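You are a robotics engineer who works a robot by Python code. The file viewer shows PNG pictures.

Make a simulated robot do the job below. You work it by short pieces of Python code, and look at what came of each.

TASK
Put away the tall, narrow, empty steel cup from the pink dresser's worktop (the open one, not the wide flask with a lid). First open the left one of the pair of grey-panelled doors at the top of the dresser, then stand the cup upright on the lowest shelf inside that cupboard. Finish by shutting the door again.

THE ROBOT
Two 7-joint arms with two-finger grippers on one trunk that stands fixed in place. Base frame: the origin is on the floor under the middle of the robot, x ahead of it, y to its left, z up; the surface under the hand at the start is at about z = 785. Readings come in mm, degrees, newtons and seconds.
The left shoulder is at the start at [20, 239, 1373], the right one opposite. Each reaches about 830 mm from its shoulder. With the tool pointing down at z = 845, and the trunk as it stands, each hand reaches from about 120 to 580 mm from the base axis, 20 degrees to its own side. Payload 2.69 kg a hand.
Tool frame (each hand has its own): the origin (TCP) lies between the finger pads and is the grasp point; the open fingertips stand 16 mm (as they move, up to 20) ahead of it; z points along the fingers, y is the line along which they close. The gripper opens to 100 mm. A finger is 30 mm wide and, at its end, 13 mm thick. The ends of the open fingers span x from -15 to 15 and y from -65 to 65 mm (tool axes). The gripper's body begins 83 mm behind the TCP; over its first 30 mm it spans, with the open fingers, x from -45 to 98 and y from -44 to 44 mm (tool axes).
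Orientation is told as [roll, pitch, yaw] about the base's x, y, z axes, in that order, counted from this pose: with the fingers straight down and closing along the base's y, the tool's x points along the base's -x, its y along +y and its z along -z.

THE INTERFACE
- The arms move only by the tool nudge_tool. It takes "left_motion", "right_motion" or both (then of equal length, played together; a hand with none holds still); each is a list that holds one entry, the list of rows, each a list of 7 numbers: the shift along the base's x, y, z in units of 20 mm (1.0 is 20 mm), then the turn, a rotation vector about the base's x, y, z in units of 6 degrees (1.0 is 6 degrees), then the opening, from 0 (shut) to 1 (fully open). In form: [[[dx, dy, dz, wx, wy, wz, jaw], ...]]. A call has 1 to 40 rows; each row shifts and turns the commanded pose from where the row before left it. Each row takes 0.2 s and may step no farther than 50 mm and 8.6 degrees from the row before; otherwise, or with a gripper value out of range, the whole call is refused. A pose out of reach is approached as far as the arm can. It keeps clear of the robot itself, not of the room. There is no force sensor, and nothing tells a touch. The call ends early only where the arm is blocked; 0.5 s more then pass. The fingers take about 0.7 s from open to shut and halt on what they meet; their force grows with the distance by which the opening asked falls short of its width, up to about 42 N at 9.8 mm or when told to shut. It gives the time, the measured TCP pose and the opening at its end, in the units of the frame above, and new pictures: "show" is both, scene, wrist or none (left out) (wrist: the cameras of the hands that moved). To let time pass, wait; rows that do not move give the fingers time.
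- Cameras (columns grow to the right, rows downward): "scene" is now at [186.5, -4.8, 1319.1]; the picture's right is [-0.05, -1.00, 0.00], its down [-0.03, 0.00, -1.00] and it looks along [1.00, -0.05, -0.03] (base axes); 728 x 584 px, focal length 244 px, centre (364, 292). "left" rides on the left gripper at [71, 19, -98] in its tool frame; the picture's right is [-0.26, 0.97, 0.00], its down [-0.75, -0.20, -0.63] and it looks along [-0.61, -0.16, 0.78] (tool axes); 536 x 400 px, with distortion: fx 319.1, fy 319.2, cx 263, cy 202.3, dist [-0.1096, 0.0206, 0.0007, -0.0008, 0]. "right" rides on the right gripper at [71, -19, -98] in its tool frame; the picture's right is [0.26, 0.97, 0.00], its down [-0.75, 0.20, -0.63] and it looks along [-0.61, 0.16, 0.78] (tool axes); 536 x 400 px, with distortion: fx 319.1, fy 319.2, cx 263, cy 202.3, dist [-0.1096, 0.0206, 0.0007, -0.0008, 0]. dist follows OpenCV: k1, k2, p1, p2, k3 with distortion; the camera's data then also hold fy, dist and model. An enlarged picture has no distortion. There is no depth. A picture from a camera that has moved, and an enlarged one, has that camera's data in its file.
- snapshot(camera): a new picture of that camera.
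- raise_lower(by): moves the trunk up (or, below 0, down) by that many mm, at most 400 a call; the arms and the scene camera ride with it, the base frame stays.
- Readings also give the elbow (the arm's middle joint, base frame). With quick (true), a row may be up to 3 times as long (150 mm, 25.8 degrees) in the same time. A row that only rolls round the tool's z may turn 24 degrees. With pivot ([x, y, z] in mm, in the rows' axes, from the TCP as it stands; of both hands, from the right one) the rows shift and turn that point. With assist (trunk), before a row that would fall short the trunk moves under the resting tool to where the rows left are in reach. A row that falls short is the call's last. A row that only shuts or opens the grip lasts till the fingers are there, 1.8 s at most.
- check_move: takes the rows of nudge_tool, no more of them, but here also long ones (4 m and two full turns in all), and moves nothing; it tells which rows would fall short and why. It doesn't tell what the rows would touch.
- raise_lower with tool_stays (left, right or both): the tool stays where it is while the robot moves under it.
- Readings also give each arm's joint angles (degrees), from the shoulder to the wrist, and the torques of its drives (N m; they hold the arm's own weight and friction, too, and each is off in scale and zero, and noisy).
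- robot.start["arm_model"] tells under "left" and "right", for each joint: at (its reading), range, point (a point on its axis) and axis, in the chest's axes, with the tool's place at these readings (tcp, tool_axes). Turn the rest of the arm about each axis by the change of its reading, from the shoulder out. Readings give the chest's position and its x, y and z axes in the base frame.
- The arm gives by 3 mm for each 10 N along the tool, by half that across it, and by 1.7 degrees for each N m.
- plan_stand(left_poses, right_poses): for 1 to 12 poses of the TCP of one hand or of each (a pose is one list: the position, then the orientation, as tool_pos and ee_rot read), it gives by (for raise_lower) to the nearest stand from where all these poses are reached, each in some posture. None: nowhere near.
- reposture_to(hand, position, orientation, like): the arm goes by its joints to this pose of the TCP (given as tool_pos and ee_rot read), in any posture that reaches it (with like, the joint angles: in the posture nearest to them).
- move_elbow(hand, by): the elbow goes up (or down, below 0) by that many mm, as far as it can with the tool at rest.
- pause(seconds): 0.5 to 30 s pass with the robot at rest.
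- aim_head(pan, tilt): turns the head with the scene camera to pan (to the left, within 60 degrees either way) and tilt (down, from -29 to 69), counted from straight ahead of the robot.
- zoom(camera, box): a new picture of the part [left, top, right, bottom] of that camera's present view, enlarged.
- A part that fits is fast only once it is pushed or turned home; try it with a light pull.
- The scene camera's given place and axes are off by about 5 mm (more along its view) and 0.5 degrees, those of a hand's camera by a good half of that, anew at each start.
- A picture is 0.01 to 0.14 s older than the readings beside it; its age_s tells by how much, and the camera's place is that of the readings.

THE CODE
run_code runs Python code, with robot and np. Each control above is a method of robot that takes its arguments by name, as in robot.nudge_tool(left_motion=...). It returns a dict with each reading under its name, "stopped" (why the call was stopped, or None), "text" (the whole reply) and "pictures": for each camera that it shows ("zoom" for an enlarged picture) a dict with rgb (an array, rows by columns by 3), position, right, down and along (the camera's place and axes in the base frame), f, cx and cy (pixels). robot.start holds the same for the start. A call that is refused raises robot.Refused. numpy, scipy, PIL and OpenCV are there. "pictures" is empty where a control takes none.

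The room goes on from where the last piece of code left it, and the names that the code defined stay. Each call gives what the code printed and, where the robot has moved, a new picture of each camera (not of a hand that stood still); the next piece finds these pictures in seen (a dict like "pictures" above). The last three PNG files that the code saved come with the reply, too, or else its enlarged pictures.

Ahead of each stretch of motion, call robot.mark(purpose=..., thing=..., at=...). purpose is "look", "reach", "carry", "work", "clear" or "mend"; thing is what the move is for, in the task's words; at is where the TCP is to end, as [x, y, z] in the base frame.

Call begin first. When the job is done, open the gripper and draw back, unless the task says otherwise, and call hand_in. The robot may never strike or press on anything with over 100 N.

Request:
begin()

```text
The code runs in /workdir/runs/start0.
time: 0.0
left_tool_pos: [413.2, 126.4, 1523.6]
left_ee_rot: [0.1, 0.0, 0.0]
left_finger_gap: 99.8
left_joint angles: [159.9, 14.3, 46.1, 76.0, -25.2, -98.0, 38.6]
left_joint torques: [11.28, 0.3, 2.86, -6.38, 0.09, -0.06, 0.14]
left_elbow: [150.8, 301.5, 1665.7]
right_tool_pos: [418.2, -271.1, 1592.1]
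right_ee_rot: [-0.1, 0.0, 0.1]
right_finger_gap: 99.9
right_joint angles: [164.0, 18.9, 30.2, 59.9, -26.6, -111.8, 15.4]
right_joint torques: [11.32, -4.17, 1.51, -7.73, 0.01, -0.06, -0.07]
right_elbow: [130.5, -328.9, 1662.5]
trunk travel left (down, up): [-600.0, 90.0]
chest position: [23.2, -0.4, 1372.5]
chest axes: [[0.9999, 0.0, -0.0172], [0.0, 1.0, 0.0], [0.0172, 0.0, 0.9999]]
head pan, tilt: [-2.9, 0.6]
at 0 s; pictures: scene, right, left
```

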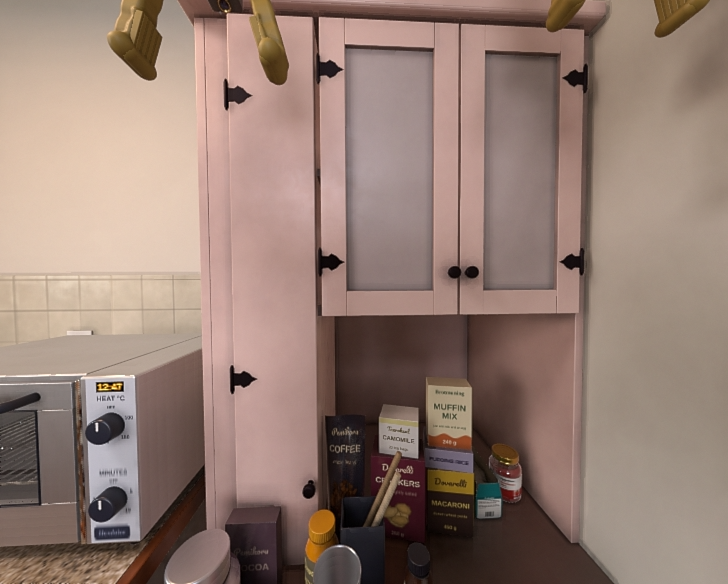

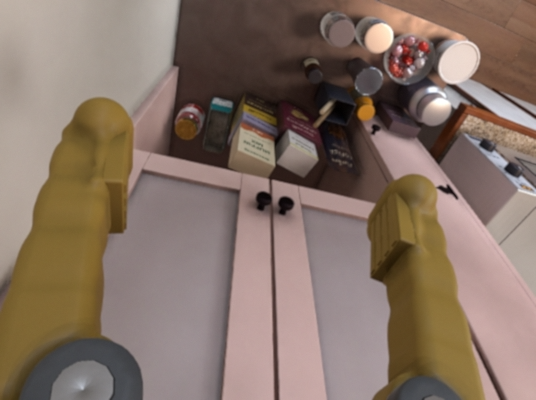

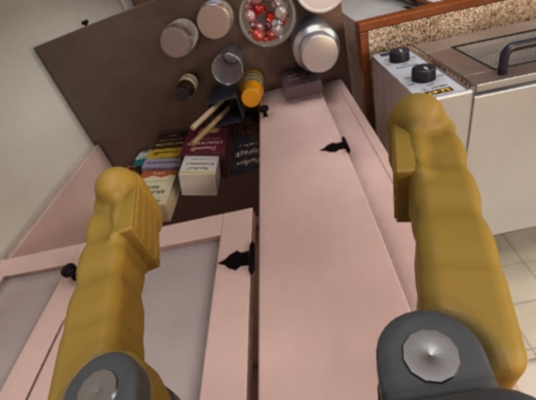

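```python
import json
from PIL import Image
s=robot.start
print(s.keys())
for k,v in s.items():
    if k not in('pictures','text'): print(k,v)
for c,p in s['pictures'].items():
    print(c,{k:v for k,v in p.items() if k!='rgb'})
P0=s['pictures']
z=robot.zoom(camera='left',box=[130,0,370,180])
print({k:v for k,v in z['pictures']['zoom'].items() if k!='rgb'}, z['pictures']['zoom']['rgb'].shape)
ZL=z['pictures']['zoom']
z=robot.zoom(camera='right',box=[270,0,510,180])
ZR=z['pictures']['zoom']
```

```text
dict_keys(['stopped', 'text', 'time', 'left_tool_pos', 'left_ee_rot', 'left_finger_gap', 'left_joint angles', 'left_joint torques', 'left_elbow', 'right_tool_pos', 'right_ee_rot', 'right_finger_gap', 'right_joint angles', 'right_joint torques', 'right_elbow', 'trunk travel left (down, up)', 'chest position', 'chest axes', 'head pan, tilt', 'pictures', 'arm_model'])
stopped None
time 0.0
left_tool_pos [413.2, 126.4, 1523.6]
left_ee_rot [0.1, 0.0, 0.0]
left_finger_gap 99.8
left_joint angles [159.9, 14.3, 46.1, 76.0, -25.2, -98.0, 38.6]
left_joint torques [11.28, 0.3, 2.86, -6.38, 0.09, -0.06, 0.14]
left_elbow [150.8, 301.5, 1665.7]
right_tool_pos [418.2, -271.1, 1592.1]
right_ee_rot [-0.1, 0.0, 0.1]
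right_finger_gap 99.9
right_joint angles [164.0, 18.9, 30.2, 59.9, -26.6, -111.8, 15.4]
right_joint torques [11.32, -4.17, 1.51, -7.73, 0.01, -0.06, -0.07]
right_elbow [130.5, -328.9, 1662.5]
trunk travel left (down, up) [-600.0, 90.0]
chest position [23.2, -0.4, 1372.5]
chest axes [[0.9999, 0.0, -0.0172], [0.0, 1.0, 0.0], [0.0172, 0.0, 0.9999]]
head pan, tilt [-2.9, 0.6]
arm_model {'left': {'at': [159.88, 14.34, 46.11, 76.02, -25.17, -97.98, 38.56], 'range': [[-66.0, 170.0], [-23.0, 147.0], [-147.0, 147.0], [2.0, 144.0], [-164.0, 164.0], [-115.0, 115.0], [-172.0, 172.0]], 'point': [[-3.7, 169.8, 0.4], [-3.7, 238.8, 0.4], [27.0, 262.8, 88.9], [119.8, 298.0, 293.8], [197.1, 251.3, 336.1], [352.7, 126.3, 369.3], [354.6, 126.4, 314.3]], 'axis': [[0.0, -1.0, 0.0], [-0.9447, 0.0, 0.3278], [-0.3176, -0.2476, -0.9153], [0.6246, 0.6717, -0.3984], [-0.7691, 0.6177, -0.1641], [-0.623, -0.7818, -0.0233], [-0.0345, -0.0022, 0.9994]], 'slides': [False, False, False, False, False, False, False], 'tcp': [359.8, 126.7, 164.4], 'tool_axes': [[-0.9994, 0.0002, -0.0345], [0.0001, 1.0, 0.0023], [0.0345, 0.0022, -0.9994]]}, 'right': {'at': [164.03, 18.88, 30.22, 59.86, -26.56, -111.82, 15.42], 'range': [[-66.0, 170.0], [-23.0, 147.0], [-147.0, 147.0], [2.0, 144.0], [-164.0, 164.0], [-115.0, 115.0], [-172.0, 172.0]], 'point': [[-3.7, -169.8, 0.4], [-3.7, -238.8, 0.4], [20.0, -270.1, 88.8], [101.1, -329.0, 293.1], [178.3, -320.6, 355.8], [356.6, -270.1, 437.1], [358.4, -270.2, 382.1]], 'axis': [[0.0, -1.0, 0.0], [0.966, 0.0, -0.2586], [0.2447, -0.3235, 0.914], [-0.4139, 0.8176, 0.4002], [0.8811, 0.2494, 0.4018], [0.2679, -0.9634, 0.0103], [0.0342, -0.0012, -0.9994]], 'slides': [False, False, False, False, False, False, False], 'tcp': [363.6, -270.4, 232.2], 'tool_axes': [[-0.9994, -0.0023, -0.0342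], [-0.0022, 1.0, -0.0013], [0.0342, -0.0012, -0.9994]]}}
scene {'position': array([ 186.5,   -4.8, 1319.1]), 'right': array([-5.120e-02, -9.987e-01,  9.000e-04]), 'down': array([-2.730e-02,  5.000e-04, -9.996e-01]), 'along': array([ 0.9983, -0.0512, -0.0272]), 'f': 244.0, 'cx': 364.0, 'cy': 292.0, 'age_s': 0.041}
right {'position': array([ 347.2, -289.5, 1689.9]), 'right': array([-2.585e-01,  9.660e-01, -7.000e-04]), 'down': array([0.7503, 0.2012, 0.6297]), 'along': array([ 0.6085,  0.1622, -0.7768]), 'f': 319.1, 'cx': 263.0, 'cy': 202.3, 'fy': 319.2, 'dist': array([-0.1096,  0.0206,  0.0007, -0.0008,  0.    ]), 'model': 'radial', 'age_s': 0.046}
left {'position': array([ 340. ,  145.3, 1621.1]), 'right': array([2.564e-01, 9.666e-01, 5.000e-04]), 'down': array([ 0.7519, -0.1998,  0.6282]), 'along': array([ 0.6074, -0.1606, -0.778 ]), 'f': 319.1, 'cx': 263.0, 'cy': 202.3, 'fy': 319.2, 'dist': array([-0.1096,  0.0206,  0.0007, -0.0008,  0.    ]), 'model': 'radial', 'age_s': 0.044}
{'position': array([ 340. ,  145.3, 1621.1]), 'right': array([2.564e-01, 9.666e-01, 5.000e-04]), 'down': array([ 0.7519, -0.1998,  0.6282]), 'along': array([ 0.6074, -0.1606, -0.778 ]), 'f': 651.7, 'cx': 296.5, 'cy': 441.1, 'age_s': 0.044} (396, 536, 3)
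at 0 s; pictures: 002_zoom.png, 003_zoom.png
```

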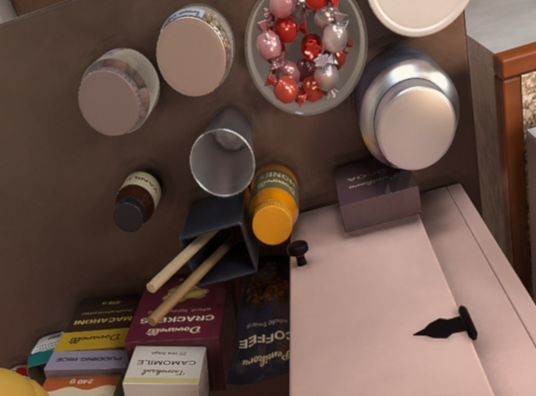

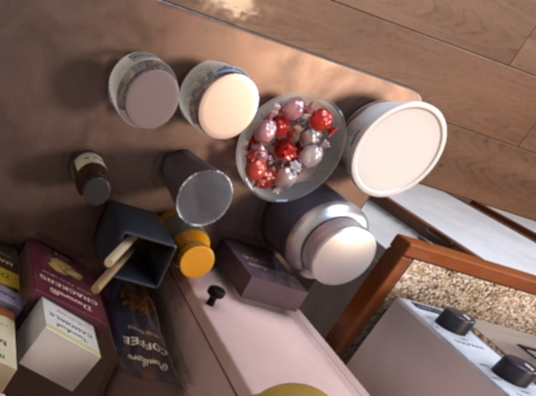

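```python
Z0={}
Z0['knobs']=robot.zoom(camera='scene',box=[420,235,510,310])['pictures']['zoom']
Z0['hinge']=robot.zoom(camera='scene',box=[290,220,410,330])['pictures']['zoom']
robot.mark(purpose='look',thing='steel cup',at=[413,126,1524])
r=robot.aim_head(pan=-3,tilt=45)
S1=r['pictures']['scene']
print({k:v for k,v in S1.items() if k!='rgb'})
```

```text
{'position': array([ 175.3,   -4.3, 1246.8]), 'right': array([-5.120e-02, -9.987e-01,  9.000e-04]), 'down': array([-0.718 ,  0.0362, -0.6951]), 'along': array([ 0.6941, -0.0362, -0.719 ]), 'f': 244.0, 'cx': 364.0, 'cy': 292.0, 'age_s': 0.026}
at 2 s; pictures: scene, 004_zoom.png, 005_zoom.png
```

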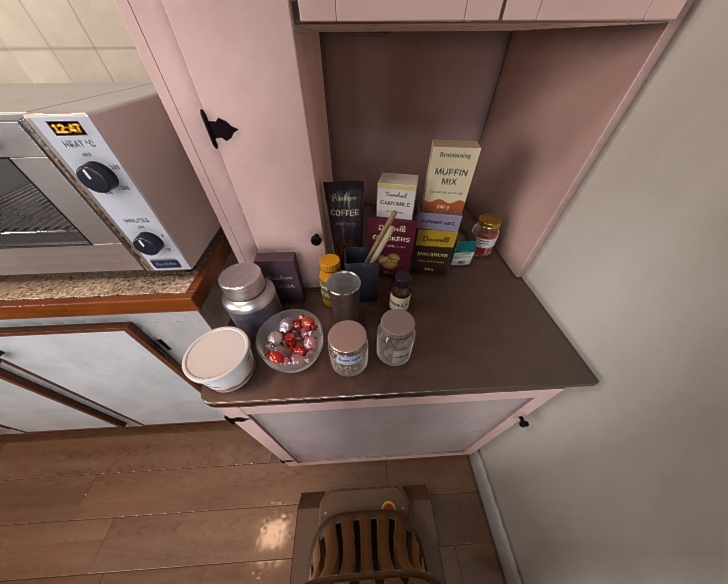

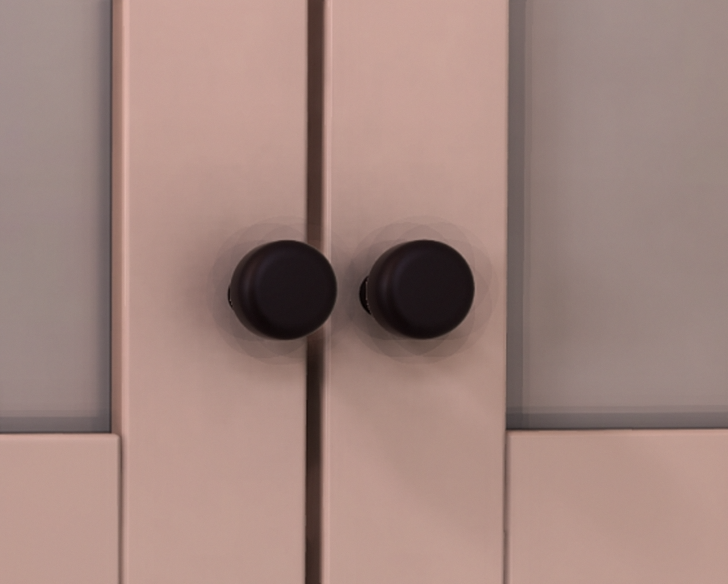

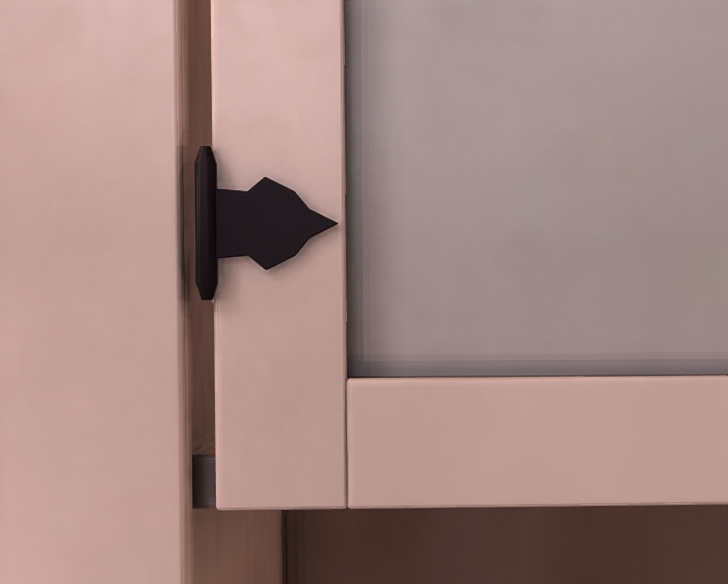

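```python
Z1=robot.zoom(camera='scene',box=[280,235,440,385])['pictures']['zoom']
ZL2=robot.zoom(camera='left',box=[30,180,300,380])['pictures']['zoom']
ZR2=robot.zoom(camera='right',box=[215,150,335,240])['pictures']['zoom']
```

```text
at 2 s; pictures: 008_zoom.png, 009_zoom.png, 010_zoom.png
```

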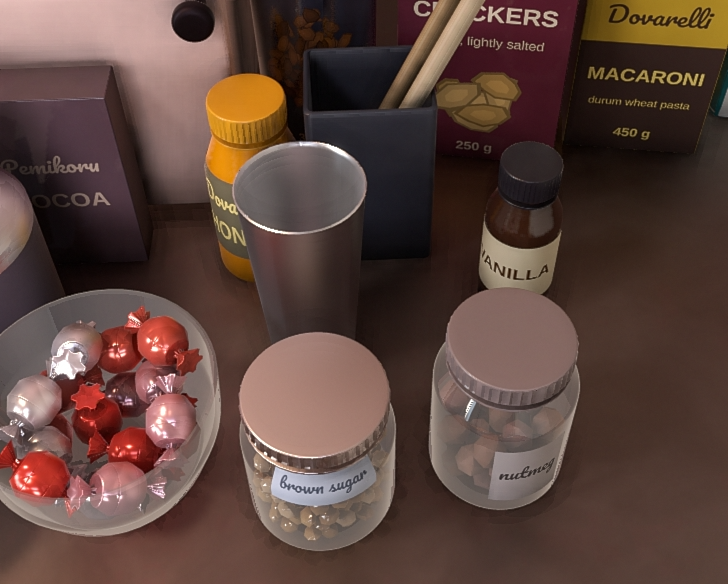

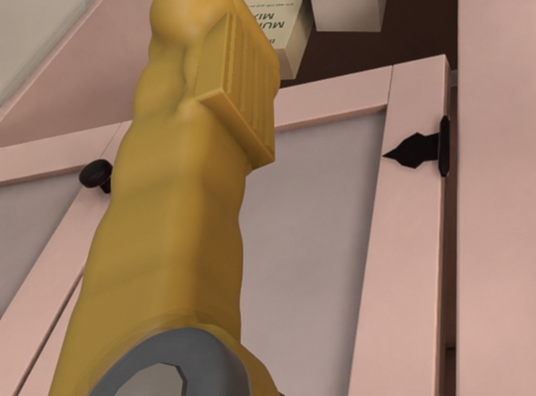

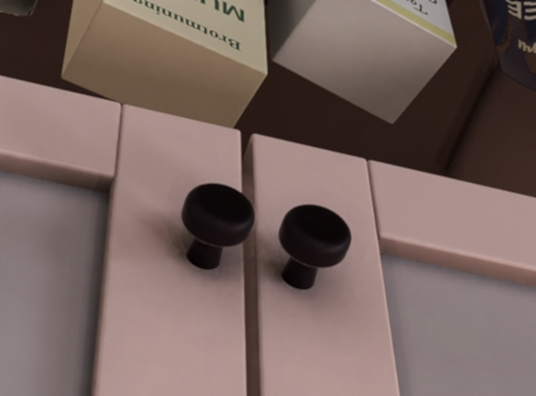

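```python
import cv2
def ray(p,u,v):
    if 'dist' in p and p.get('dist') is not None:
        K=np.array([[p['f'],0,p['cx']],[0,p.get('fy',p['f']),p['cy']],[0,0,1]])
        x,y=cv2.undistortPoints(np.array([[[u,v]]],float),K,np.array(p['dist']))[0,0]
    else:
        x,y=(u-p['cx'])/p['f'],(v-p['cy'])/p['f']
    d=np.array(p['along'])+x*np.array(p['right'])+y*np.array(p['down'])
    return np.array(p['position'],float),d/np.linalg.norm(d)
def tri(*obs):
    A=np.zeros((3,3));b=np.zeros(3);R=[]
    for p,u,v in obs:
        o,d=ray(p,u,v);M=np.eye(3)-np.outer(d,d);A+=M;b+=M@o;R.append((o,M))
    X=np.linalg.solve(A,b)
    return X.round(1),[round(float(np.linalg.norm(M@(X-o))),1) for o,M in R]
def onplane(p,u,v,ax,val):
    o,d=ray(p,u,v);return (o+d*(val-o[ax])/d[ax]).round(1)
def proj(p,X):
    X=np.atleast_2d(X)-np.array(p['position'])
    c=np.stack([X@p['right'],X@p['down'],X@p['along']],1)
    if 'dist' in p and p.get('dist') is not None:
        K=np.array([[p['f'],0,p['cx']],[0,p.get('fy',p['f']),p['cy']],[0,0,1]])
        return cv2.projectPoints(c,np.zeros(3),np.zeros(3),K,np.array(p['dist']))[0][:,0]
    return np.stack([c[:,0]/c[:,2]*p['f']+p['cx'],c[:,1]/c[:,2]*p['f']+p['cy']],1)
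print('left knob front',tri((Z0['knobs'],291,289),(ZR2,316,227)))
print('right knob front',tri((Z0['knobs'],426,289),(ZR2,219,206)))
print('door L bottom right corner',tri((P0['scene'],458,315),(ZR2,252,134),(S1,499,20)))
print('door L joint stile/rail inner',tri((Z0['knobs'],120,435),(ZR2,381,240)))
print('door R joint stile/rail inner',tri((Z0['knobs'],507,431),(ZR2,112,177)))
print('door L bottom left corner',tri((Z0['hinge'],217,509),(ZL2,445,55),(S1,300,21)))
print('hinge tip',tri((Z0['hinge'],338,223),(ZL2,383,156)))
print('hinge barrel bottom',tri((Z0['hinge'],206,299),(ZL2,445,116)))
print('hinge barrel top',tri((Z0['hinge'],205,147),(ZL2,444,176)))
print('cup rim centre',tri((Z1,300,187),(ZL,223,162),(ZR,204,198)))
print('honey top',tri((Z1,246,98),(ZL,273,224),(ZR,196,262)))
print('vanilla top',tri((Z1,531,162),(ZL,128,216),(ZR,96,191)))
print('sugar top',tri((Z1,314,394),(ZL,193,58),(ZR,228,106)))
print('nutmeg top',tri((Z1,512,337),(ZL,109,102),(ZR,151,99)))
print('flask top',tri((S1,240,277),(ZL,414,128),(ZR,343,256)))
print('tub top',tri((S1,216,353),(ZR,398,148)))
print('stick1',tri((S1,393,212),(ZL,152,286),(ZR,107,262)))
print('stick2',tri((S1,393,212),(ZL,153,320),(ZR,96,289)))
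print('small knob',tri((S1,316,239),(ZL,298,247),(ZR,216,292)))
print('worktop corner',tri((S1,599,383),(P0['left'],34,48)))
print('dresser side bottom',tri((S1,521,277),(P0['left'],97,145),(P0['right'],177,66)))
```

```text
left knob front (array([ 608.1, -187. , 1343. ]), [1.0, 1.0])
right knob front (array([ 608.3, -218.7, 1342.9]), [0.6, 0.6])
door L bottom right corner (array([ 630.5, -200.6, 1264.6]), [2.4, 1.6, 0.9])
door L joint stile/rail inner (array([ 631.5, -154.7, 1310.3]), [2.5, 2.5])
door R joint stile/rail inner (array([ 630.3, -250.4, 1310.2]), [0.5, 0.5])
door L bottom left corner (array([ 627.5,   50.7, 1262.9]), [3.3, 2.5, 0.7])
hinge tip (array([ 626.1,    8.9, 1359.8]), [2.6, 2.6])
hinge barrel bottom (array([ 624.8,   53.2, 1334.1]), [2.6, 2.6])
hinge barrel top (array([ 627. ,   53.4, 1385.2]), [2.4, 2.4])
cup rim centre (array([514.9,  20.2, 921.4]), [2.8, 4.0, 3.2])
honey top (array([593. ,  50.8, 915.7]), [2.8, 4.9, 3.6])
vanilla top (array([ 546.7, -103.7,  902.4]), [1.7, 3.8, 2.5])
sugar top (array([422.5,  15.8, 878.2]), [3.0, 2.7, 1.7])
nutmeg top (array([436.7, -77.5, 894.5]), [2.2, 3.9, 2.1])
flask top (array([530.2, 215.7, 934.4]), [2.8, 4.2, 5.8])
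tub top (array([413.1, 250. , 859. ]), [2.6, 2.6])
stick1 (array([ 590.3,  -80. , 1015.8]), [9.1, 12.5, 10.1])
stick2 (array([ 626.5,  -86.7, 1005.8]), [1.3, 3.4, 2.8])
small knob (array([608.6,  75. , 959.3]), [2.6, 5.4, 3.8])
worktop corner (array([ 348.5, -455.5,  798.3]), [0.5, 0.5])
dresser side bottom (array([ 644.4, -453.4,  795.8]), [4.0, 4.7, 0.7])
at 2 s; pictures: none, as the robot has not moved
```

```python
print(r['text'])
from scipy.spatial.transform import Rotation as Rot
AM=s['arm_model']
def fk(side,q,st=None):
    m=AM[side];R=np.eye(3);t=np.zeros(3);pts=[];axs=[]
    for i in range(7):
        a=np.array(m['axis'][i]);a=a/np.linalg.norm(a);p=np.array(m['point'][i])
        pts.append(R@p+t);axs.append(R@a)
        Ri=Rot.from_rotvec(a*np.radians(q[i]-m['at'][i])).as_matrix()
        t=R@(p-Ri@p)+t;R=R@Ri
    tcp=R@np.array(m['tcp'])+t;T=R@np.array(m['tool_axes']).T
    st=st or s
    C=np.array(st['chest axes']).T;c=np.array(st['chest position'])
    return C@tcp+c,C@T,[C@p+c for p in pts],[C@a for a in axs]
for sd in('left','right'):
    p,T,pts,_=fk(sd,r[sd+'_joint angles'],r);print(sd,p,r[sd+'_tool_pos'],'\n',T.round(3),np.round(pts))
```

```text
time: 1.5
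left_tool_pos: [412.8, 126.3, 1523.1]
left_ee_rot: [0.2, 0.1, 0.0]
left_finger_gap: 99.8
left_joint angles: [159.9, 14.3, 46.1, 76.2, -25.2, -98.0, 38.6]
left_joint torques: [11.52, 0.47, 2.99, -6.42, 0.02, -0.04, 0.14]
left_elbow: [149.0, 298.3, 1665.8]
right_tool_pos: [418.2, -271.2, 1592.3]
right_ee_rot: [-0.1, 0.1, 0.2]
right_finger_gap: 99.9
right_joint angles: [164.0, 18.8, 30.2, 59.7, -26.6, -112.0, 15.3]
right_joint torques: [11.46, -4.0, 1.52, -7.7, 0.02, -0.07, -0.06]
right_elbow: [130.5, -328.9, 1662.5]
trunk travel left (down, up): [-600.0, 90.0]
chest position: [23.2, -0.4, 1372.5]
chest axes: [[0.9999, 0.0, -0.0173], [0.0, 1.0, 0.0], [0.0173, 0.0, 0.9999]]
head pan, tilt: [-2.9, 45.0]
left [ 385.258655    126.24070126 1529.85802572] [412.8, 126.3, 1523.1] 
 [[-1.     0.001  0.015]
 [ 0.001  1.     0.005]
 [-0.015  0.006 -1.   ]] [[  20.  169. 1373.]
 [  20.  238. 1373.]
 [  52.  262. 1461.]
 [ 148.  297. 1664.]
 [ 226.  250. 1705.]
 [ 382.  125. 1735.]
 [ 383.  125. 1680.]]
right [ 390.55662343 -270.97440195 1598.84978369] [418.2, -271.2, 1592.3] 
 [[-1.    -0.003  0.016]
 [-0.003  1.    -0.003]
 [-0.016 -0.003 -1.   ]] [[  20. -170. 1373.]
 [  20. -239. 1373.]
 [  45. -270. 1461.]
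 [ 130. -329. 1664.]
 [ 208. -321. 1725.]
 [ 387. -270. 1804.]
 [ 388. -271. 1749.]]
at 2 s; pictures: none, as the robot has not moved
```

```python
print('wall/floor',onplane(S1,470,460,2,0),onplane(S1,505,580,2,0))
print('back corner niche',tri((S1,511,34),(P0['scene'],468,317)))
R0=np.array([[-1,0,0],[0,1,0],[0,0,-1.]])
def rpy2R(e): return Rot.from_euler('xyz',e,degrees=True).as_matrix()@R0
def R2rpy(R): return Rot.from_matrix(R@R0.T).as_euler('xyz',degrees=True)
def Rz(a): return Rot.from_euler('z',a,degrees=True).as_matrix()
def Ry(a): return Rot.from_euler('y',a,degrees=True).as_matrix()
def Rx(a): return Rot.from_euler('x',a,degrees=True).as_matrix()
RA=np.array([[0,1,0],[0,0,1],[1,0,0.]]).T
RB=np.array([[0,-1,0],[0,0,-1],[1,0,0.]]).T
def rows_from(poses,p0,Ra,jaws):
    rows=[]
    for (p,R),j in zip(poses,jaws):
        rows.append([*((np.array(p)-p0)/20),*(Rot.from_matrix(R@Ra.T).as_rotvec(degrees=True)/6),float(j)])
        p0=np.array(p,float);Ra=R
    return [[float(x) for x in r_] for r_ in rows]
H=np.array([625,53,0.]);K=np.array([608,-187,1343.])
def doorpose(a,Rg,off=(0,0,0),rel=0):
    return H+Rz(-a)@(K+np.array(off)-H), Rz(-a+rel)@Rg
pl=np.array(r['left_tool_pos']);Rl=rpy2R(r['left_ee_rot'])
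for nm,Rg in(('A',RA),('B',RB)):
    poses=[doorpose(0,Rg,(-60,0,0))]+[doorpose(a,Rg) for a in range(0,91,10)]
    c=robot.check_move(left_motion=[rows_from(poses,pl,Rl,[.5]*len(poses))])
    print(nm,c)
```

```text
wall/floor [ 360.2 -467.9    0. ] [  27.1 -466.6    0. ]
back corner niche (array([ 685.5, -248. , 1252.8]), [1.1, 1.1])
A {'stopped': None, 'text': "left hand would fall short: row 1, 2, 5, 6, 7, 8, 9, 10, 11 (row 1: the arm would meet the robot's body; short by 119.0 mm and 37.0 degrees; another posture of the arm reaches the last pose; with assist the robot looks for a place from which the rows are in reach)", 'left hand would fall short': "row 1, 2, 5, 6, 7, 8, 9, 10, 11 (row 1: the arm would meet the robot's body; short by 119.0 mm and 37.0 degrees; another posture of the arm reaches the last pose; with assist the robot looks for a place from which the rows are in reach)", 'pictures': {}}
B {'stopped': None, 'text': 'left hand would fall short: row 1, 2, 3, 4, 5, 6, 7, 8, 9, 10 (row 1: joint 5, 7 at its end (1 is at the shoulder); short by 50.0 mm and 17.0 degrees; another posture of the arm reaches the last pose; with assist the robot looks for a place from which the rows are in reach)', 'left hand would fall short': 'row 1, 2, 3, 4, 5, 6, 7, 8, 9, 10 (row 1: joint 5, 7 at its end (1 is at the shoulder); short by 50.0 mm and 17.0 degrees; another posture of the arm reaches the last pose; with assist the robot looks for a place from which the rows are in reach)', 'pictures': {}}
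at 2 s; pictures: scene
```

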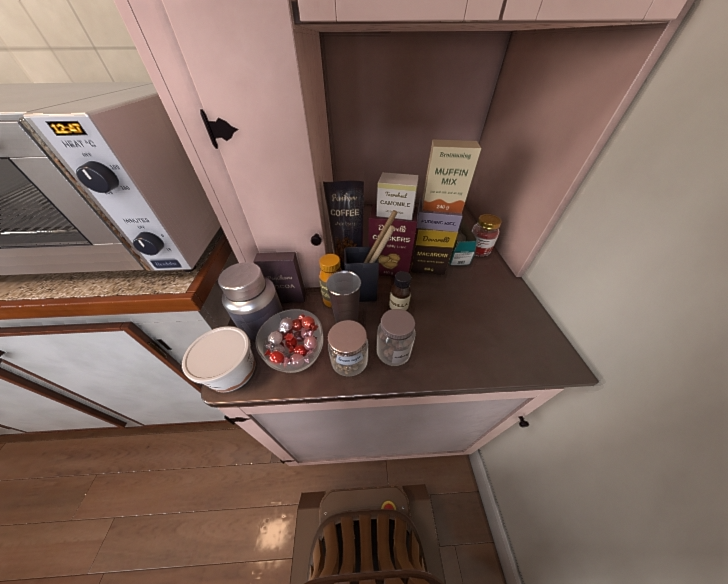

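```python
from scipy.optimize import least_squares
OFF=np.array([-27.5,0,6.6])
def fk2(side,q,st=None):
    p,T,pts,ax=fk(side,q,st);return p+T@OFF,T,pts,ax
def ik(side,p,R,q0,st=None,w=0.02):
    lo,hi=np.array(AM[side]['range']).T
    q0=np.clip(q0,lo+1e-3,hi-1e-3)
    def f(q):
        pp,T,_,_=fk2(side,q,st)
        return np.r_[pp-p,Rot.from_matrix(T@R.T).as_rotvec(degrees=True)*4,w*(q-q0)]
    o=least_squares(f,q0,bounds=(lo,hi),max_nfev=60)
    return o.x,np.linalg.norm(o.fun[:6])
rng=np.random.default_rng(0)
def allik(side,p,R,n=25,st=None):
    lo,hi=np.array(AM[side]['range']).T;out=[]
    for i in range(n):
        q,e=ik(side,p,R,rng.uniform(lo,hi),st,w=0.003)
        if e<2: out.append(q)
    out.sort(key=lambda q:fk2(side,q,st)[2][3][2])
    return out
np.set_printoptions(suppress=True,linewidth=160)
for nm,Rg in(('A',RA),('B',RB)):
  for a,rel in((0,0),(0,-20),(90,0)):
    p,R=doorpose(a,Rg,rel=rel);print(nm,a,rel)
    for q in allik('left',p,R,14):
        pts=fk2('left',q)[2];print('  ',q.round(),'elbow',pts[3].round(),'wrist',pts[5].round())
```

```text
A 0 0
   [ 65. -19. 117.  67. -32.  75. 160.] elbow [ 294.  109. 1260.] wrist [ 396. -159. 1343.]
   [ 68. -17. 112.  67. -27.  77. 163.] elbow [ 302.  116. 1273.] wrist [ 396. -159. 1343.]
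   [ 77. -15. 101.  67. 164. -80.  -8.] elbow [ 317.  127. 1310.] wrist [ 396. -159. 1343.]
   [  92.  -15.   81.   67.    5.   82. -172.] elbow [ 324.  128. 1381.] wrist [ 396. -159. 1343.]
   [  92.  -15.   81.   67.    5.   82. -172.] elbow [ 324.  128. 1381.] wrist [ 396. -159. 1343.]
   [ 100.  -16.   71.   67.   15.   80. -164.] elbow [ 318.  120. 1414.] wrist [ 396. -159. 1343.]
   [ 101.  -17.   70.   67.   16.   80. -163.] elbow [ 317.  118. 1420.] wrist [ 396. -159. 1343.]
   [ 108.  -20.   60.   67.   26.   77. -155.] elbow [ 303.  103. 1451.] wrist [ 396. -159. 1343.]
A 0 -20
   [ 60.  -9. 123.  79. -20.  54. 147.] elbow [ 300.  161. 1230.] wrist [ 419.  -89. 1343.]
   [ 62.  -8. 120.  79. -19.  55. 151.] elbow [ 306.  169. 1240.] wrist [ 419.  -89. 1343.]
   [ 67.  -6. 114.  79. 164. -57. -23.] elbow [ 317.  180. 1260.] wrist [ 419.  -89. 1343.]
   [ 67.  -6. 114.  79. 164. -57. -23.] elbow [ 317.  180. 1260.] wrist [ 419.  -89. 1343.]
   [  92.   -2.   83.   79.   -1.   61. -172.] elbow [ 341.  198. 1378.] wrist [ 419.  -89. 1343.]
   [  92.   -2.   83.   79.   -1.   61. -172.] elbow [ 341.  198. 1378.] wrist [ 419.  -89. 1343.]
   [  98.   -3.   74.   79.    3.   61. -164.] elbow [ 338.  191. 1411.] wrist [ 419.  -89. 1343.]
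   [ 108.   -7.   62.   79.   10.   59. -151.] elbow [ 326.  172. 1455.] wrist [ 419.  -89. 1343.]
   [ 117.  -13.   49.   79. -164.  -57.   43.] elbow [ 303.  142. 1495.] wrist [ 419.  -89. 1343.]
   [ 124.  -20.   39.   79.   21.   54. -126.] elbow [ 279.  110. 1518.] wrist [ 419.  -89. 1343.]
   [ 124.  -21.   38.   79. -159.  -53.   56.] elbow [ 276.  106. 1520.] wrist [ 419.  -89. 1343.]
A 90 0
   [  54.   53.  130.  112.  -35.  -43. -155.] elbow [ 204.  481. 1264.] wrist [ 413.  282. 1343.]
   [ 55.  53. 129. 112. 147.  43.  24.] elbow [ 204.  483. 1268.] wrist [ 413.  282. 1343.]
   [  62.   56.  119.  112.  -25.  -40. -163.] elbow [ 205.  491. 1293.] wrist [ 413.  282. 1343.]
   [ 90.  59.  85. 112.   4. -37. 172.] elbow [ 210.  500. 1369.] wrist [ 413.  282. 1343.]
   [ 98.  58.  74. 112.  13. -38. 164.] elbow [ 212.  498. 1392.] wrist [ 413.  282. 1343.]
   [ 101.   58.   71.  112. -164.   38.  -18.] elbow [ 213.  497. 1400.] wrist [ 413.  282. 1343.]
   [ -66.  126. -126.  112.   31.  -42.  149.] elbow [ 217.  485. 1442.] wrist [ 413.  282. 1343.]
   [ -52.  136. -147.  112.   50.  -51.  134.] elbow [ 226.  452. 1502.] wrist [ 413.  282. 1343.]
   [129.  43.  31. 112.  52. -53. 133.] elbow [ 226.  448. 1508.] wrist [ 413.  282. 1343.]
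   [133.  37.  23. 112.  59. -59. 128.] elbow [ 231.  423. 1535.] wrist [ 413.  282. 1343.]
   [134.  36.  22. 112.  60. -60. 127.] elbow [ 232.  419. 1537.] wrist [ 413.  282. 1343.]
B 0 0
B 0 -20
   [ 53. -23. 133.  72. 149. -50. 139.] elbow [ 262.   92. 1216.] wrist [ 400. -140. 1343.]
   [ 55. -21. 129.  72. 150. -52. 142.] elbow [ 270.  100. 1222.] wrist [ 400. -140. 1343.]
   [ 72. -12. 107.  72. -16.  60. -15.] elbow [ 316.  141. 1288.] wrist [ 400. -140. 1343.]
   [ 84. -11.  92.  72.  -6.  62.  -2.] elbow [ 329.  150. 1339.] wrist [ 400. -140. 1343.]
   [ 91. -11.  82.  72.   0.  62.   8.] elbow [ 331.  148. 1377.] wrist [ 400. -140. 1343.]
   [ 97. -12.  75.  72.   5.  62.  15.] elbow [ 328.  143. 1404.] wrist [ 400. -140. 1343.]
   [101. -13.  70.  72.   9.  62.  20.] elbow [ 323.  137. 1423.] wrist [ 400. -140. 1343.]
   [108. -16.  61.  72.  14.  60.  29.] elbow [ 311.  123. 1453.] wrist [ 400. -140. 1343.]
   [118. -23.  47.  72.  24.  56.  42.] elbow [ 284.   92. 1490.] wrist [ 400. -140. 1343.]
B 90 0
   [ 42.  54. 143. 124. -44. -42.  35.] elbow [ 171.  490. 1237.] wrist [ 357.  282. 1343.]
   [  58.   62.  122.  124.  154.   34. -162.] elbow [ 173.  512. 1295.] wrist [ 357.  282. 1343.]
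   [ 93.  66.  81. 124.   7. -32. -12.] elbow [ 180.  520. 1376.] wrist [ 357.  282. 1343.]
   [ 93.  66.  81. 124.   7. -32. -12.] elbow [ 180.  520. 1376.] wrist [ 357.  282. 1343.]
   [ -66.  118. -124.  124.   28.  -35.  -31.] elbow [ 185.  511. 1429.] wrist [ 357.  282. 1343.]
   [121.  59.  47. 124.  36. -37. -38.] elbow [ 188.  503. 1452.] wrist [ 357.  282. 1343.]
   [ -57.  122. -136.  124.   38.  -38.  -40.] elbow [ 189.  500. 1458.] wrist [ 357.  282. 1343.]
   [143.   2.  -8. 124. -96.  95. 109.] elbow [ 235.  251. 1614.] wrist [ 357.  282. 1343.]
at 2 s; pictures: none, as the robot has not moved
```

```python
qs=np.array(r['left_joint angles'])
Rg=Rz(-20)@RB
ppre=K-60*Rg[:,2]
qg,e=ik('left',ppre,Rg,np.array([91,-11,82,72,0,62,8.]));print(ppre,qg.round(),e)
def handpts(p,T,gap=100):
    g=gap/2+15
    L=[[x,y,20] for x in(-15,15) for y in(-g,g)]+[[x,y,z] for x in(-45,98) for y in(-44,44) for z in(-83,-130)]
    return p+np.array(L)@T.T
poses=[]
for t in np.linspace(0,1,15):
    q=qs+(qg-qs)*t;p,T,pts,_=fk2('left',q);h=handpts(p,T)
    print(round(t,2),p.round(),T[:,2].round(2),'elb',pts[3].round(),'wr',pts[5].round(),'maxx',h[:,0].max().round(),'miny',h[:,1].min().round())
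    poses.append((p,T))
poses[-1]=(ppre,Rg)
print(robot.check_move(left_motion=[rows_from(poses[1:],pl,Rl,[.5]*14)])['text'])
```

```text
[ 551.61844275 -166.4787914  1343.        ] [92. -6. 83. 89.  0. 75.  8.] 0.0030949624155878425
0.0 [ 413.  126. 1524.] [ 0.02  0.01 -1.  ] elb [ 148.  297. 1664.] wr [ 382.  125. 1735.] maxx 457.0 miny 61.0
0.07 [ 443.   69. 1496.] [ 0.07 -0.14 -0.99] elb [ 172.  289. 1654.] wr [ 401.  102. 1702.] maxx 486.0 miny 1.0
0.14 [ 466.   12. 1473.] [ 0.11 -0.3  -0.95] elb [ 195.  280. 1642.] wr [ 415.   80. 1669.] maxx 508.0 miny -58.0
0.21 [ 482.  -43. 1455.] [ 0.14 -0.46 -0.88] elb [ 217.  271. 1628.] wr [ 426.   58. 1635.] maxx 525.0 miny -112.0
0.29 [ 493.  -94. 1443.] [ 0.16 -0.6  -0.78] elb [ 237.  262. 1612.] wr [ 434.   37. 1601.] maxx 535.0 miny -160.0
0.36 [ 502. -139. 1436.] [ 0.19 -0.72 -0.66] elb [ 256.  253. 1594.] wr [ 437.   17. 1567.] maxx 542.0 miny -200.0
0.43 [ 509. -177. 1433.] [ 0.22 -0.82 -0.53] elb [ 273.  244. 1574.] wr [ 437.   -3. 1534.] maxx 549.0 miny -230.0
0.5 [ 516. -205. 1432.] [ 0.27 -0.88 -0.38] elb [ 289.  236. 1553.] wr [ 433.  -21. 1502.] maxx 556.0 miny -254.0
0.57 [ 524. -224. 1432.] [ 0.34 -0.91 -0.24] elb [ 302.  227. 1531.] wr [ 426.  -39. 1472.] maxx 564.0 miny -269.0
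0.64 [ 533. -234. 1429.] [ 0.43 -0.89 -0.12] elb [ 313.  218. 1507.] wr [ 417.  -55. 1444.] maxx 572.0 miny -274.0
0.71 [ 542. -234. 1423.] [ 0.54 -0.84 -0.02] elb [ 323.  210. 1483.] wr [ 405.  -70. 1418.] maxx 580.0 miny -270.0
0.79 [ 550. -226. 1411.] [ 0.65 -0.76  0.05] elb [ 330.  201. 1458.] wr [ 392.  -84. 1395.] maxx 587.0 miny -258.0
0.86 [ 556. -212. 1394.] [ 0.77 -0.64  0.07] elb [ 335.  193. 1433.] wr [ 376.  -97. 1375.] maxx 590.0 miny -240.0
0.93 [ 557. -191. 1371.] [ 0.86 -0.5   0.05] elb [ 337.  185. 1407.] wr [ 360. -109. 1358.] maxx 586.0 miny -236.0
1.0 [ 552. -166. 1343.] [ 0.94 -0.34  0.  ] elb [ 337.  177. 1381.] wr [ 343. -120. 1343.] maxx 576.0 miny -230.0
every row is in reach
at 2 s; pictures: scene
```

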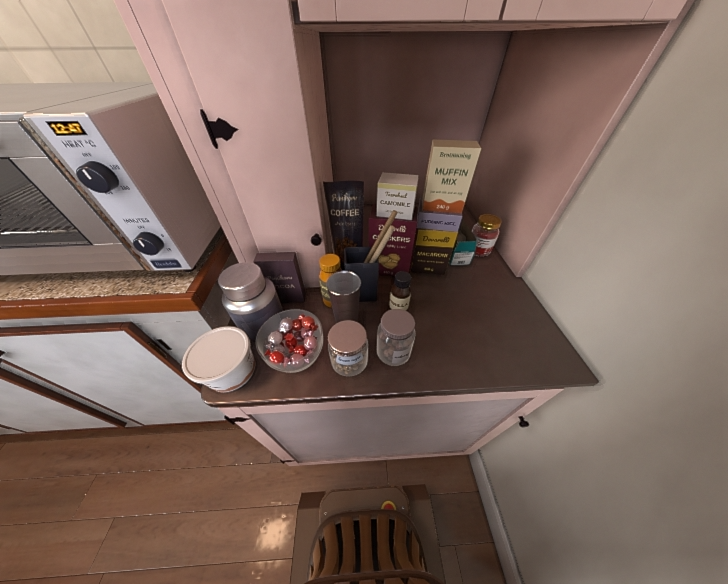

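```python
from scipy.spatial.transform import Slerp
def resample(poses,p0,Ra,vmax=35.,wmax=7.5,ease=True):
    P=[np.array(p0,float)]+[np.array(p,float) for p,_ in poses];Rs=Rot.from_matrix([Ra]+[R for _,R in poses])
    d=[max(np.linalg.norm(P[i+1]-P[i])/vmax,np.degrees((Rs[i+1]*Rs[i].inv()).magnitude())/wmax,1e-6) for i in range(len(P)-1)]
    c=np.r_[0,np.cumsum(d)];L=c[-1]
    if ease and L>2:
        n=int(np.ceil(L))+1
        w=np.ones(n);w[0]=w[-1]=.5
    else:
        n=max(1,int(np.ceil(L)));w=np.ones(n)
    ts=np.clip(np.cumsum(w)/w.sum()*L,0,L)
    sl=Slerp(c,Rs);P=np.array(P)
    return [(np.array([np.interp(t,c,P[:,k]) for k in range(3)]),sl(t).as_matrix()) for t in ts]
for bl in(0.3,0.6):
    ps=[]
    for t in np.linspace(0,1,29)[1:]:
        p,T,_,_=fk2('left',qs+(qg-qs)*t)
        ps.append((bl*p+(1-bl)*(pl+(ppre-pl)*t),T))
    ps[-1]=(ppre,Rg)
    way=resample(ps,pl,Rl)
    arc=[doorpose(a,RB,rel=-20) for a in range(0,96,8)]
    print(bl,len(way),robot.check_move(left_motion=[rows_from(way+arc,pl,Rl,[.5]*(len(way)+len(arc)))])['text'])
    if bl==0.3: way3=way
    else: way6=way
```

```text
0.3 21 every row is in reach
0.6 21 every row is in reach
at 2 s; pictures: scene
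```

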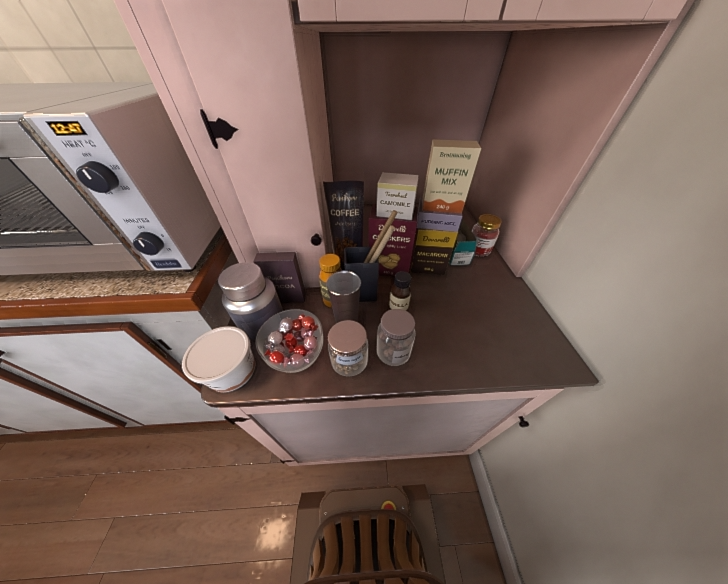

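```python
CL=robot.zoom(camera='left',box=[185,25,275,95])['pictures']['zoom']
CR=robot.zoom(camera='right',box=[320,42,410,112])['pictures']['zoom']
CS=robot.zoom(camera='scene',box=[295,255,395,335])['pictures']['zoom']
```

```text
at 2 s; pictures: 019_zoom.png, 020_zoom.png, 021_zoom.png
```

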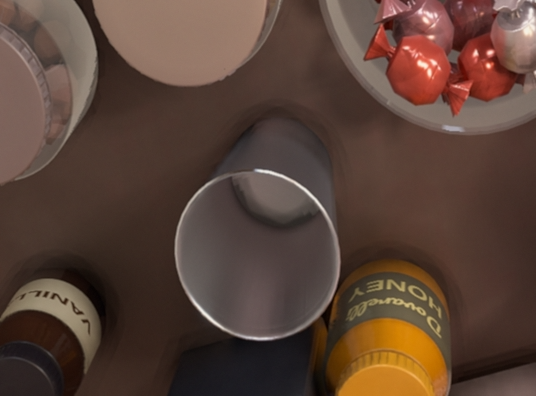

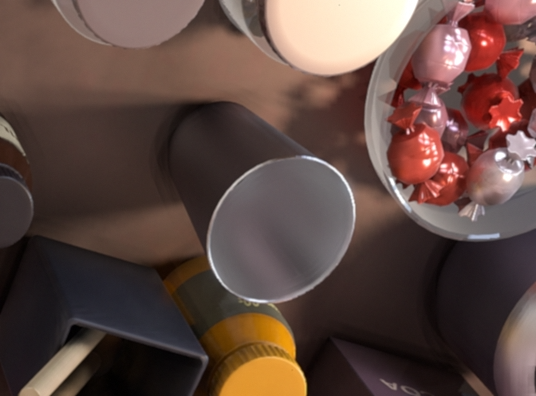

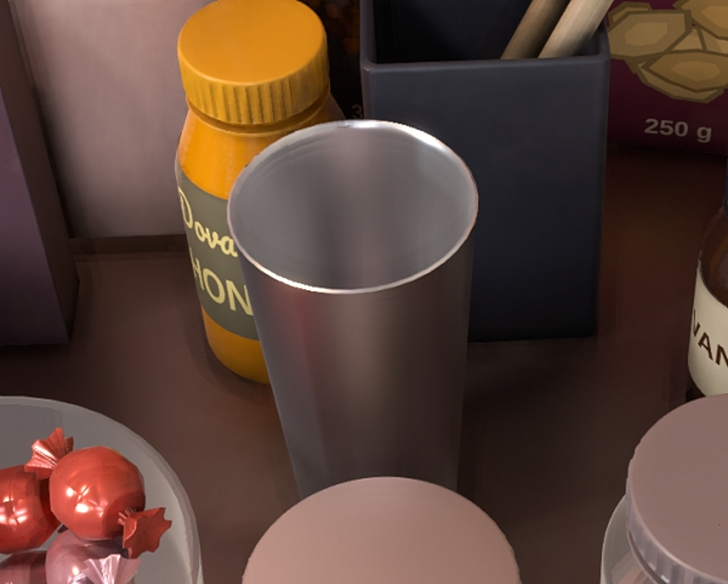

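```python
robot.mark(purpose='reach',thing='knob of the left grey-panelled door',at=[608,-187,1343])
n=len(way3)
r=robot.nudge_tool(left_motion=[rows_from(way3,pl,Rl,np.linspace(1,.5,n))],show='wrist')
print(r['text'])
cmdL=(ppre.copy(),Rg.copy())
r2=robot.aim_head(pan=-10,tilt=0)
print(fk2('left',r['left_joint angles'],r)[0],fk('left',r['left_joint angles'],r)[0])
```

```text
time: 6.9
left_tool_pos: [549.7, -166.7, 1343.7]
left_ee_rot: [-90.0, 0.1, 70.2]
left_finger_gap: 50.1
left_joint angles: [103.6, -3.8, 73.0, 96.1, 6.7, 77.0, 19.4]
left_joint torques: [17.12, 2.32, 7.61, -2.6, -0.9, 0.41, 0.16]
left_elbow: [331.1, 189.5, 1439.4]
right_tool_pos: [418.1, -271.2, 1591.7]
right_ee_rot: [-0.1, 0.1, 0.2]
right_finger_gap: 99.9
right_joint angles: [164.0, 18.9, 30.2, 59.9, -26.5, -111.9, 15.4]
right_joint torques: [11.45, -3.7, 1.52, -7.67, 0.01, -0.05, -0.07]
right_elbow: [130.5, -328.9, 1662.5]
left joints allow a turn about the tool's z of: [70.0, -180.0]
trunk travel left (down, up): [-600.0, 90.0]
chest position: [23.2, -0.5, 1372.2]
chest axes: [[0.9999, 0.0, -0.0172], [0.0, 1.0, 0.0001], [0.0172, -0.0001, 0.9999]]
head pan, tilt: [-2.9, 45.0]
[ 540.72051065 -142.68623357 1353.2910695 ] [ 525.14557412 -166.29145347 1353.09229729]
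at 8 s; pictures: scene, left
```

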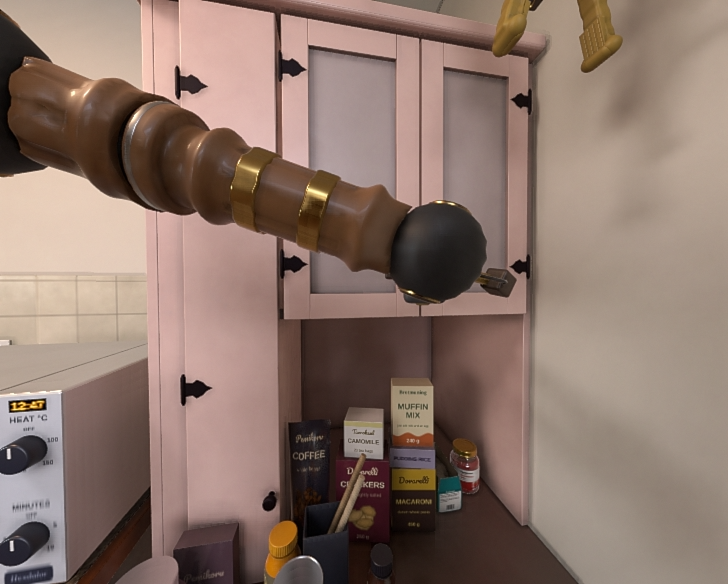

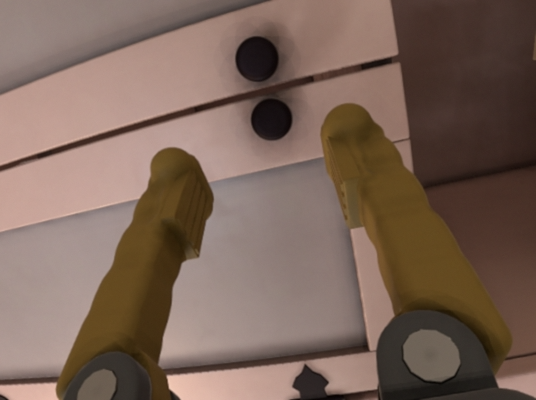

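```python
def fk2(side,q,st=None):
    p,T,pts,ax=fk(side,q,st);o=np.array([26,0,-8.]);return p+o,T,[x+o for x in pts],ax
KL=robot.zoom(camera='left',box=[200,10,420,175])['pictures']['zoom']
KR=robot.zoom(camera='right',box=[200,130,360,250])['pictures']['zoom']
print(proj(KL,[[608,-187,1343],[608,-218.7,1343],[630.5,-200.6,1264.6]]))
```

```text
[[157.31666654 272.20516977]
 [124.27191237 133.45837145]
 [457.01817985 133.40013526]]
at 8 s; pictures: 025_zoom.png, 026_zoom.png
```

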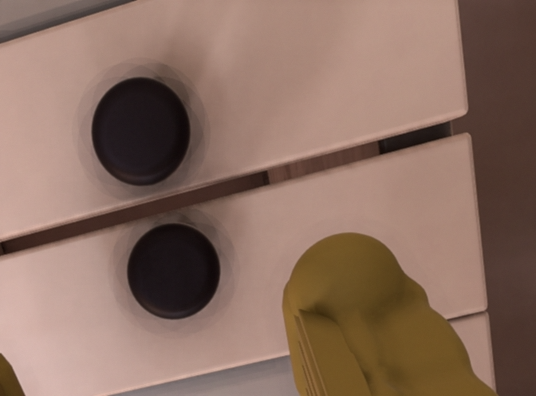

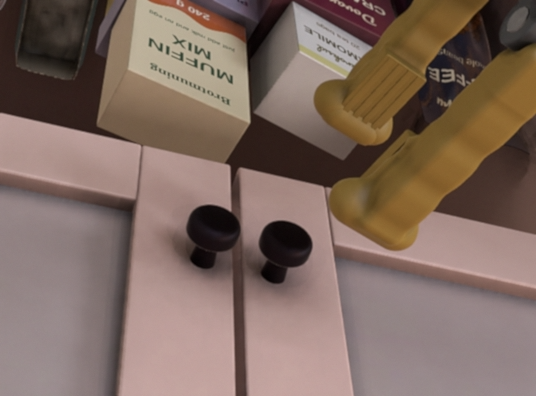

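```python
print('L knob head centre',tri((KL,173.5,271),(KR,285.5,243.5)))
print('R knob head centre',tri((KL,141,131),(KR,213,228)))
print('L door corner',tri((KL,470,133),(KR,240,168)))
print('R door corner',tri((KL,467,114),(KR,231,164)))
print('stile/rail joint',tri((KL,486,311),(KR,326,187)))
print('stem base', onplane(KR,273,274,2,1339.5))
for nm,uv in(('L',(173.5,271)),('R',(141,131))):
    print(nm,onplane(KL,*uv,0,612))
print('knob dia',92/KL['f']*((np.array([612,-187,1340])-KL['position'])@KL['along']))
print('floor board in gap',onplane(KL,380,148,0,650),onplane(KL,268,178,0,650), onplane(KL,455,128,0,650))
# left fingers in right camera
pT=np.array(r['left_tool_pos']);T=rpy2R(r['left_ee_rot'])
print(proj(KR,[pT+T@np.array([0,y,z]) for y in(-31,31) for z in(0,18)]))
print(proj(KL,[pT+T@np.array([0,y,z]) for y in(31,) for z in(0,18)]))
```

```text
L knob head centre (array([ 614.7, -185.1, 1339.8]), [0.8, 0.8])
R knob head centre (array([ 614.4, -218. , 1339.9]), [1.0, 1.0])
L door corner (array([ 634. , -198.8, 1260.8]), [1.2, 1.2])
R door corner (array([ 632.4, -203.6, 1261.5]), [0.9, 0.9])
stile/rail joint (array([ 634.2, -153. , 1260.8]), [1.2, 1.2])
stem base [ 633.3 -184.2 1339.5]
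L [ 612.  -186.1 1339.4]
R [ 612.  -218.7 1339.5]
knob dia 22.743795799034917
floor board in gap [ 650.  -202.2 1279.1] [ 650.  -202.  1310.4] [ 650.  -202.2 1259. ]
[[388.22222811 181.7952514 ]
 [357.25569752 213.0813762 ]
 [368.53542063  95.3151083 ]
 [341.32947882 125.0220765 ]]
[[332.6396053  382.67528371]
 [313.80518552 329.81062601]]
at 8 s; pictures: none, as the robot has not moved
```

```python
HS=robot.zoom(camera='scene',box=[255,235,375,331])['pictures']['zoom']
HL=robot.zoom(camera='left',box=[260,310,420,400])['pictures']['zoom']
HR=robot.zoom(camera='right',box=[330,130,536,300])['pictures']['zoom']
```

```text
at 8 s; pictures: 027_zoom.png, 028_zoom.png, 029_zoom.png
```

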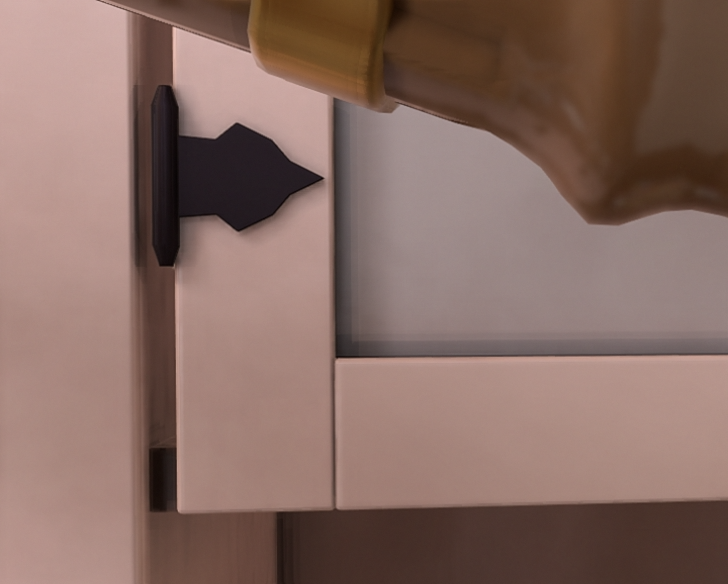

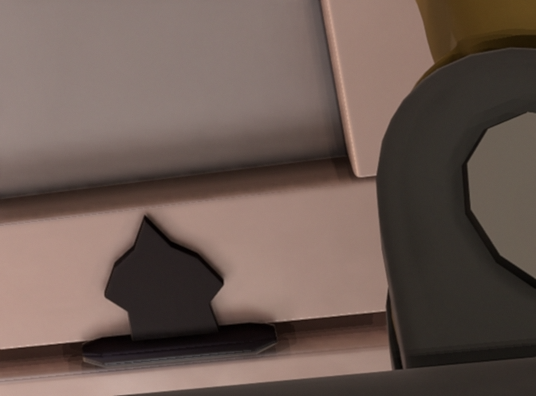

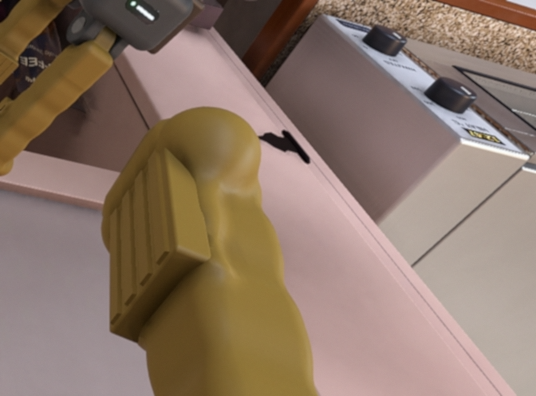

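```python
OBS={
'knobL':[('s',Z0['knobs'],284,289.5),('r',ZR2,315,235),('l',KL,173.5,271),('r',KR,285.5,243.5)],
'knobR':[('s',Z0['knobs'],420,289.5),('r',ZR2,218,214),('l',KL,141,131),('r',KR,213,228)],
'cornerLR':[('r',ZR2,252,134),('l',KL,470,133),('r',KR,240,168)],
'cornerRL':[('r',ZR2,241,129),('l',KL,467,114),('r',KR,231,164)],
'joint':[('l',KL,486,311),('r',KR,326,187),('r',ZR2,369,159)],
'innerL':[('s',Z0['knobs'],120,435),('r',ZR2,381,240)],
'innerR':[('s',Z0['knobs'],507,431),('r',ZR2,112,177)],
'cornerLL':[('s',Z0['hinge'],217,509),('l',ZL2,445,55),('s',HS,178,512)],
'innerLL':[('s',Z0['hinge'],347,379),('l',ZL2,388,104),('s',HS,336,359),('l',HL,356,177)],
'htip':[('s',Z0['hinge'],338,223),('l',ZL2,383,156),('s',HS,325,178),('l',HL,146,215)],
'hbot':[('s',Z0['hinge'],206,299),('l',ZL2,445,118),('s',HS,166,265),('l',HL,276,335)],
'htop':[('s',Z0['hinge'],205,147),('l',ZL2,444,174),('s',HS,164,86),('l',HL,83,353)],
'cup':[('s',CS,353,206),('l',CL,258,255),('r',CR,281,229.5)],
'honey':[('s',Z1,246,98),('l',ZL,273,224),('r',ZR,196,262)],
'vanilla':[('s',Z1,531,162),('l',ZL,128,216),('r',ZR,96,191)],
'sugar':[('s',Z1,314,394),('l',ZL,193,58),('r',ZR,228,106)],
'nutmeg':[('s',Z1,512,337),('l',ZL,109,102),('r',ZR,151,99)],
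}
def corr(p,e):
    B=np.array([p['right'],p['down'],p['along']]).T
    B2=B@Rot.from_rotvec(np.radians(e[3:])).as_matrix()
    q=dict(p);q['position']=np.array(p['position'])+B@e[:3];q['right'],q['down'],q['along']=B2.T
    return q
def BA(OBS):
    names=list(OBS);X0=np.array([tri(*[o[1:] for o in OBS[k]])[0] for k in names])
    sig={'s':np.array([4,4,7,.4,.4,.4]),'l':np.array([2,2,3,.25,.25,.25]),'r':np.array([2,2,3,.25,.25,.25])}
    def f(x):
        E={'s':x[:6],'l':x[6:12],'r':x[12:18]};X=x[18:].reshape(-1,3);res=[E[k]/sig[k] for k in E]
        for k,P in zip(names,X):
            for c,p,u,v in OBS[k]:
                q=corr(p,E[c]);sg=np.hypot(1.2,p['f']*0.0015)
                res.append((proj(q,P)[0]-[u,v])/sg)
        return np.concatenate(res)
    o=least_squares(f,np.r_[np.zeros(18),X0.ravel()],loss='soft_l1')
    E={'s':o.x[:6],'l':o.x[6:12],'r':o.x[12:18]}
    print('rms',np.sqrt(np.mean(o.fun**2)).round(2),{k:v.round(2) for k,v in E.items()})
    PT=dict(zip(names,o.x[18:].reshape(-1,3)))
    for k in names: print(k,PT[k].round(1))
    return E,PT
E,PT=BA(OBS)
```

```text
rms 0.37 {'s': array([-3.45,  1.15, -2.77, -0.14, -0.02,  0.2 ]), 'l': array([-0.57,  0.55,  0.41, -0.18,  0.08,  0.06]), 'r': array([-0.09, -1.12,  3.4 ,  0.16,  0.06,  0.01])}
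knobL [ 611.5 -185.1 1340. ]
knobR [ 611.5 -217.4 1340. ]
cornerLR [ 630.5 -198.7 1262.2]
cornerRL [ 629.  -203.2 1262.9]
joint [ 630.  -153.8 1262.5]
innerL [ 631.9 -153.3 1306.7]
innerR [ 630.7 -249.2 1306.7]
cornerLL [ 629.8   52.4 1261.7]
innerLL [ 629.9    7.6 1306. ]
htip [ 628.3   10.3 1359.1]
hbot [ 627.5   55.  1333.4]
htop [ 627.4   55.1 1384.9]
cup [515.7  21.4 918.3]
honey [593.9  52.1 913.5]
vanilla [ 547.8 -102.6  899.5]
sugar [423.4  17.2 873.3]
nutmeg [437.6 -76.4 890.9]
at 8 s; pictures: none, as the robot has not moved
```

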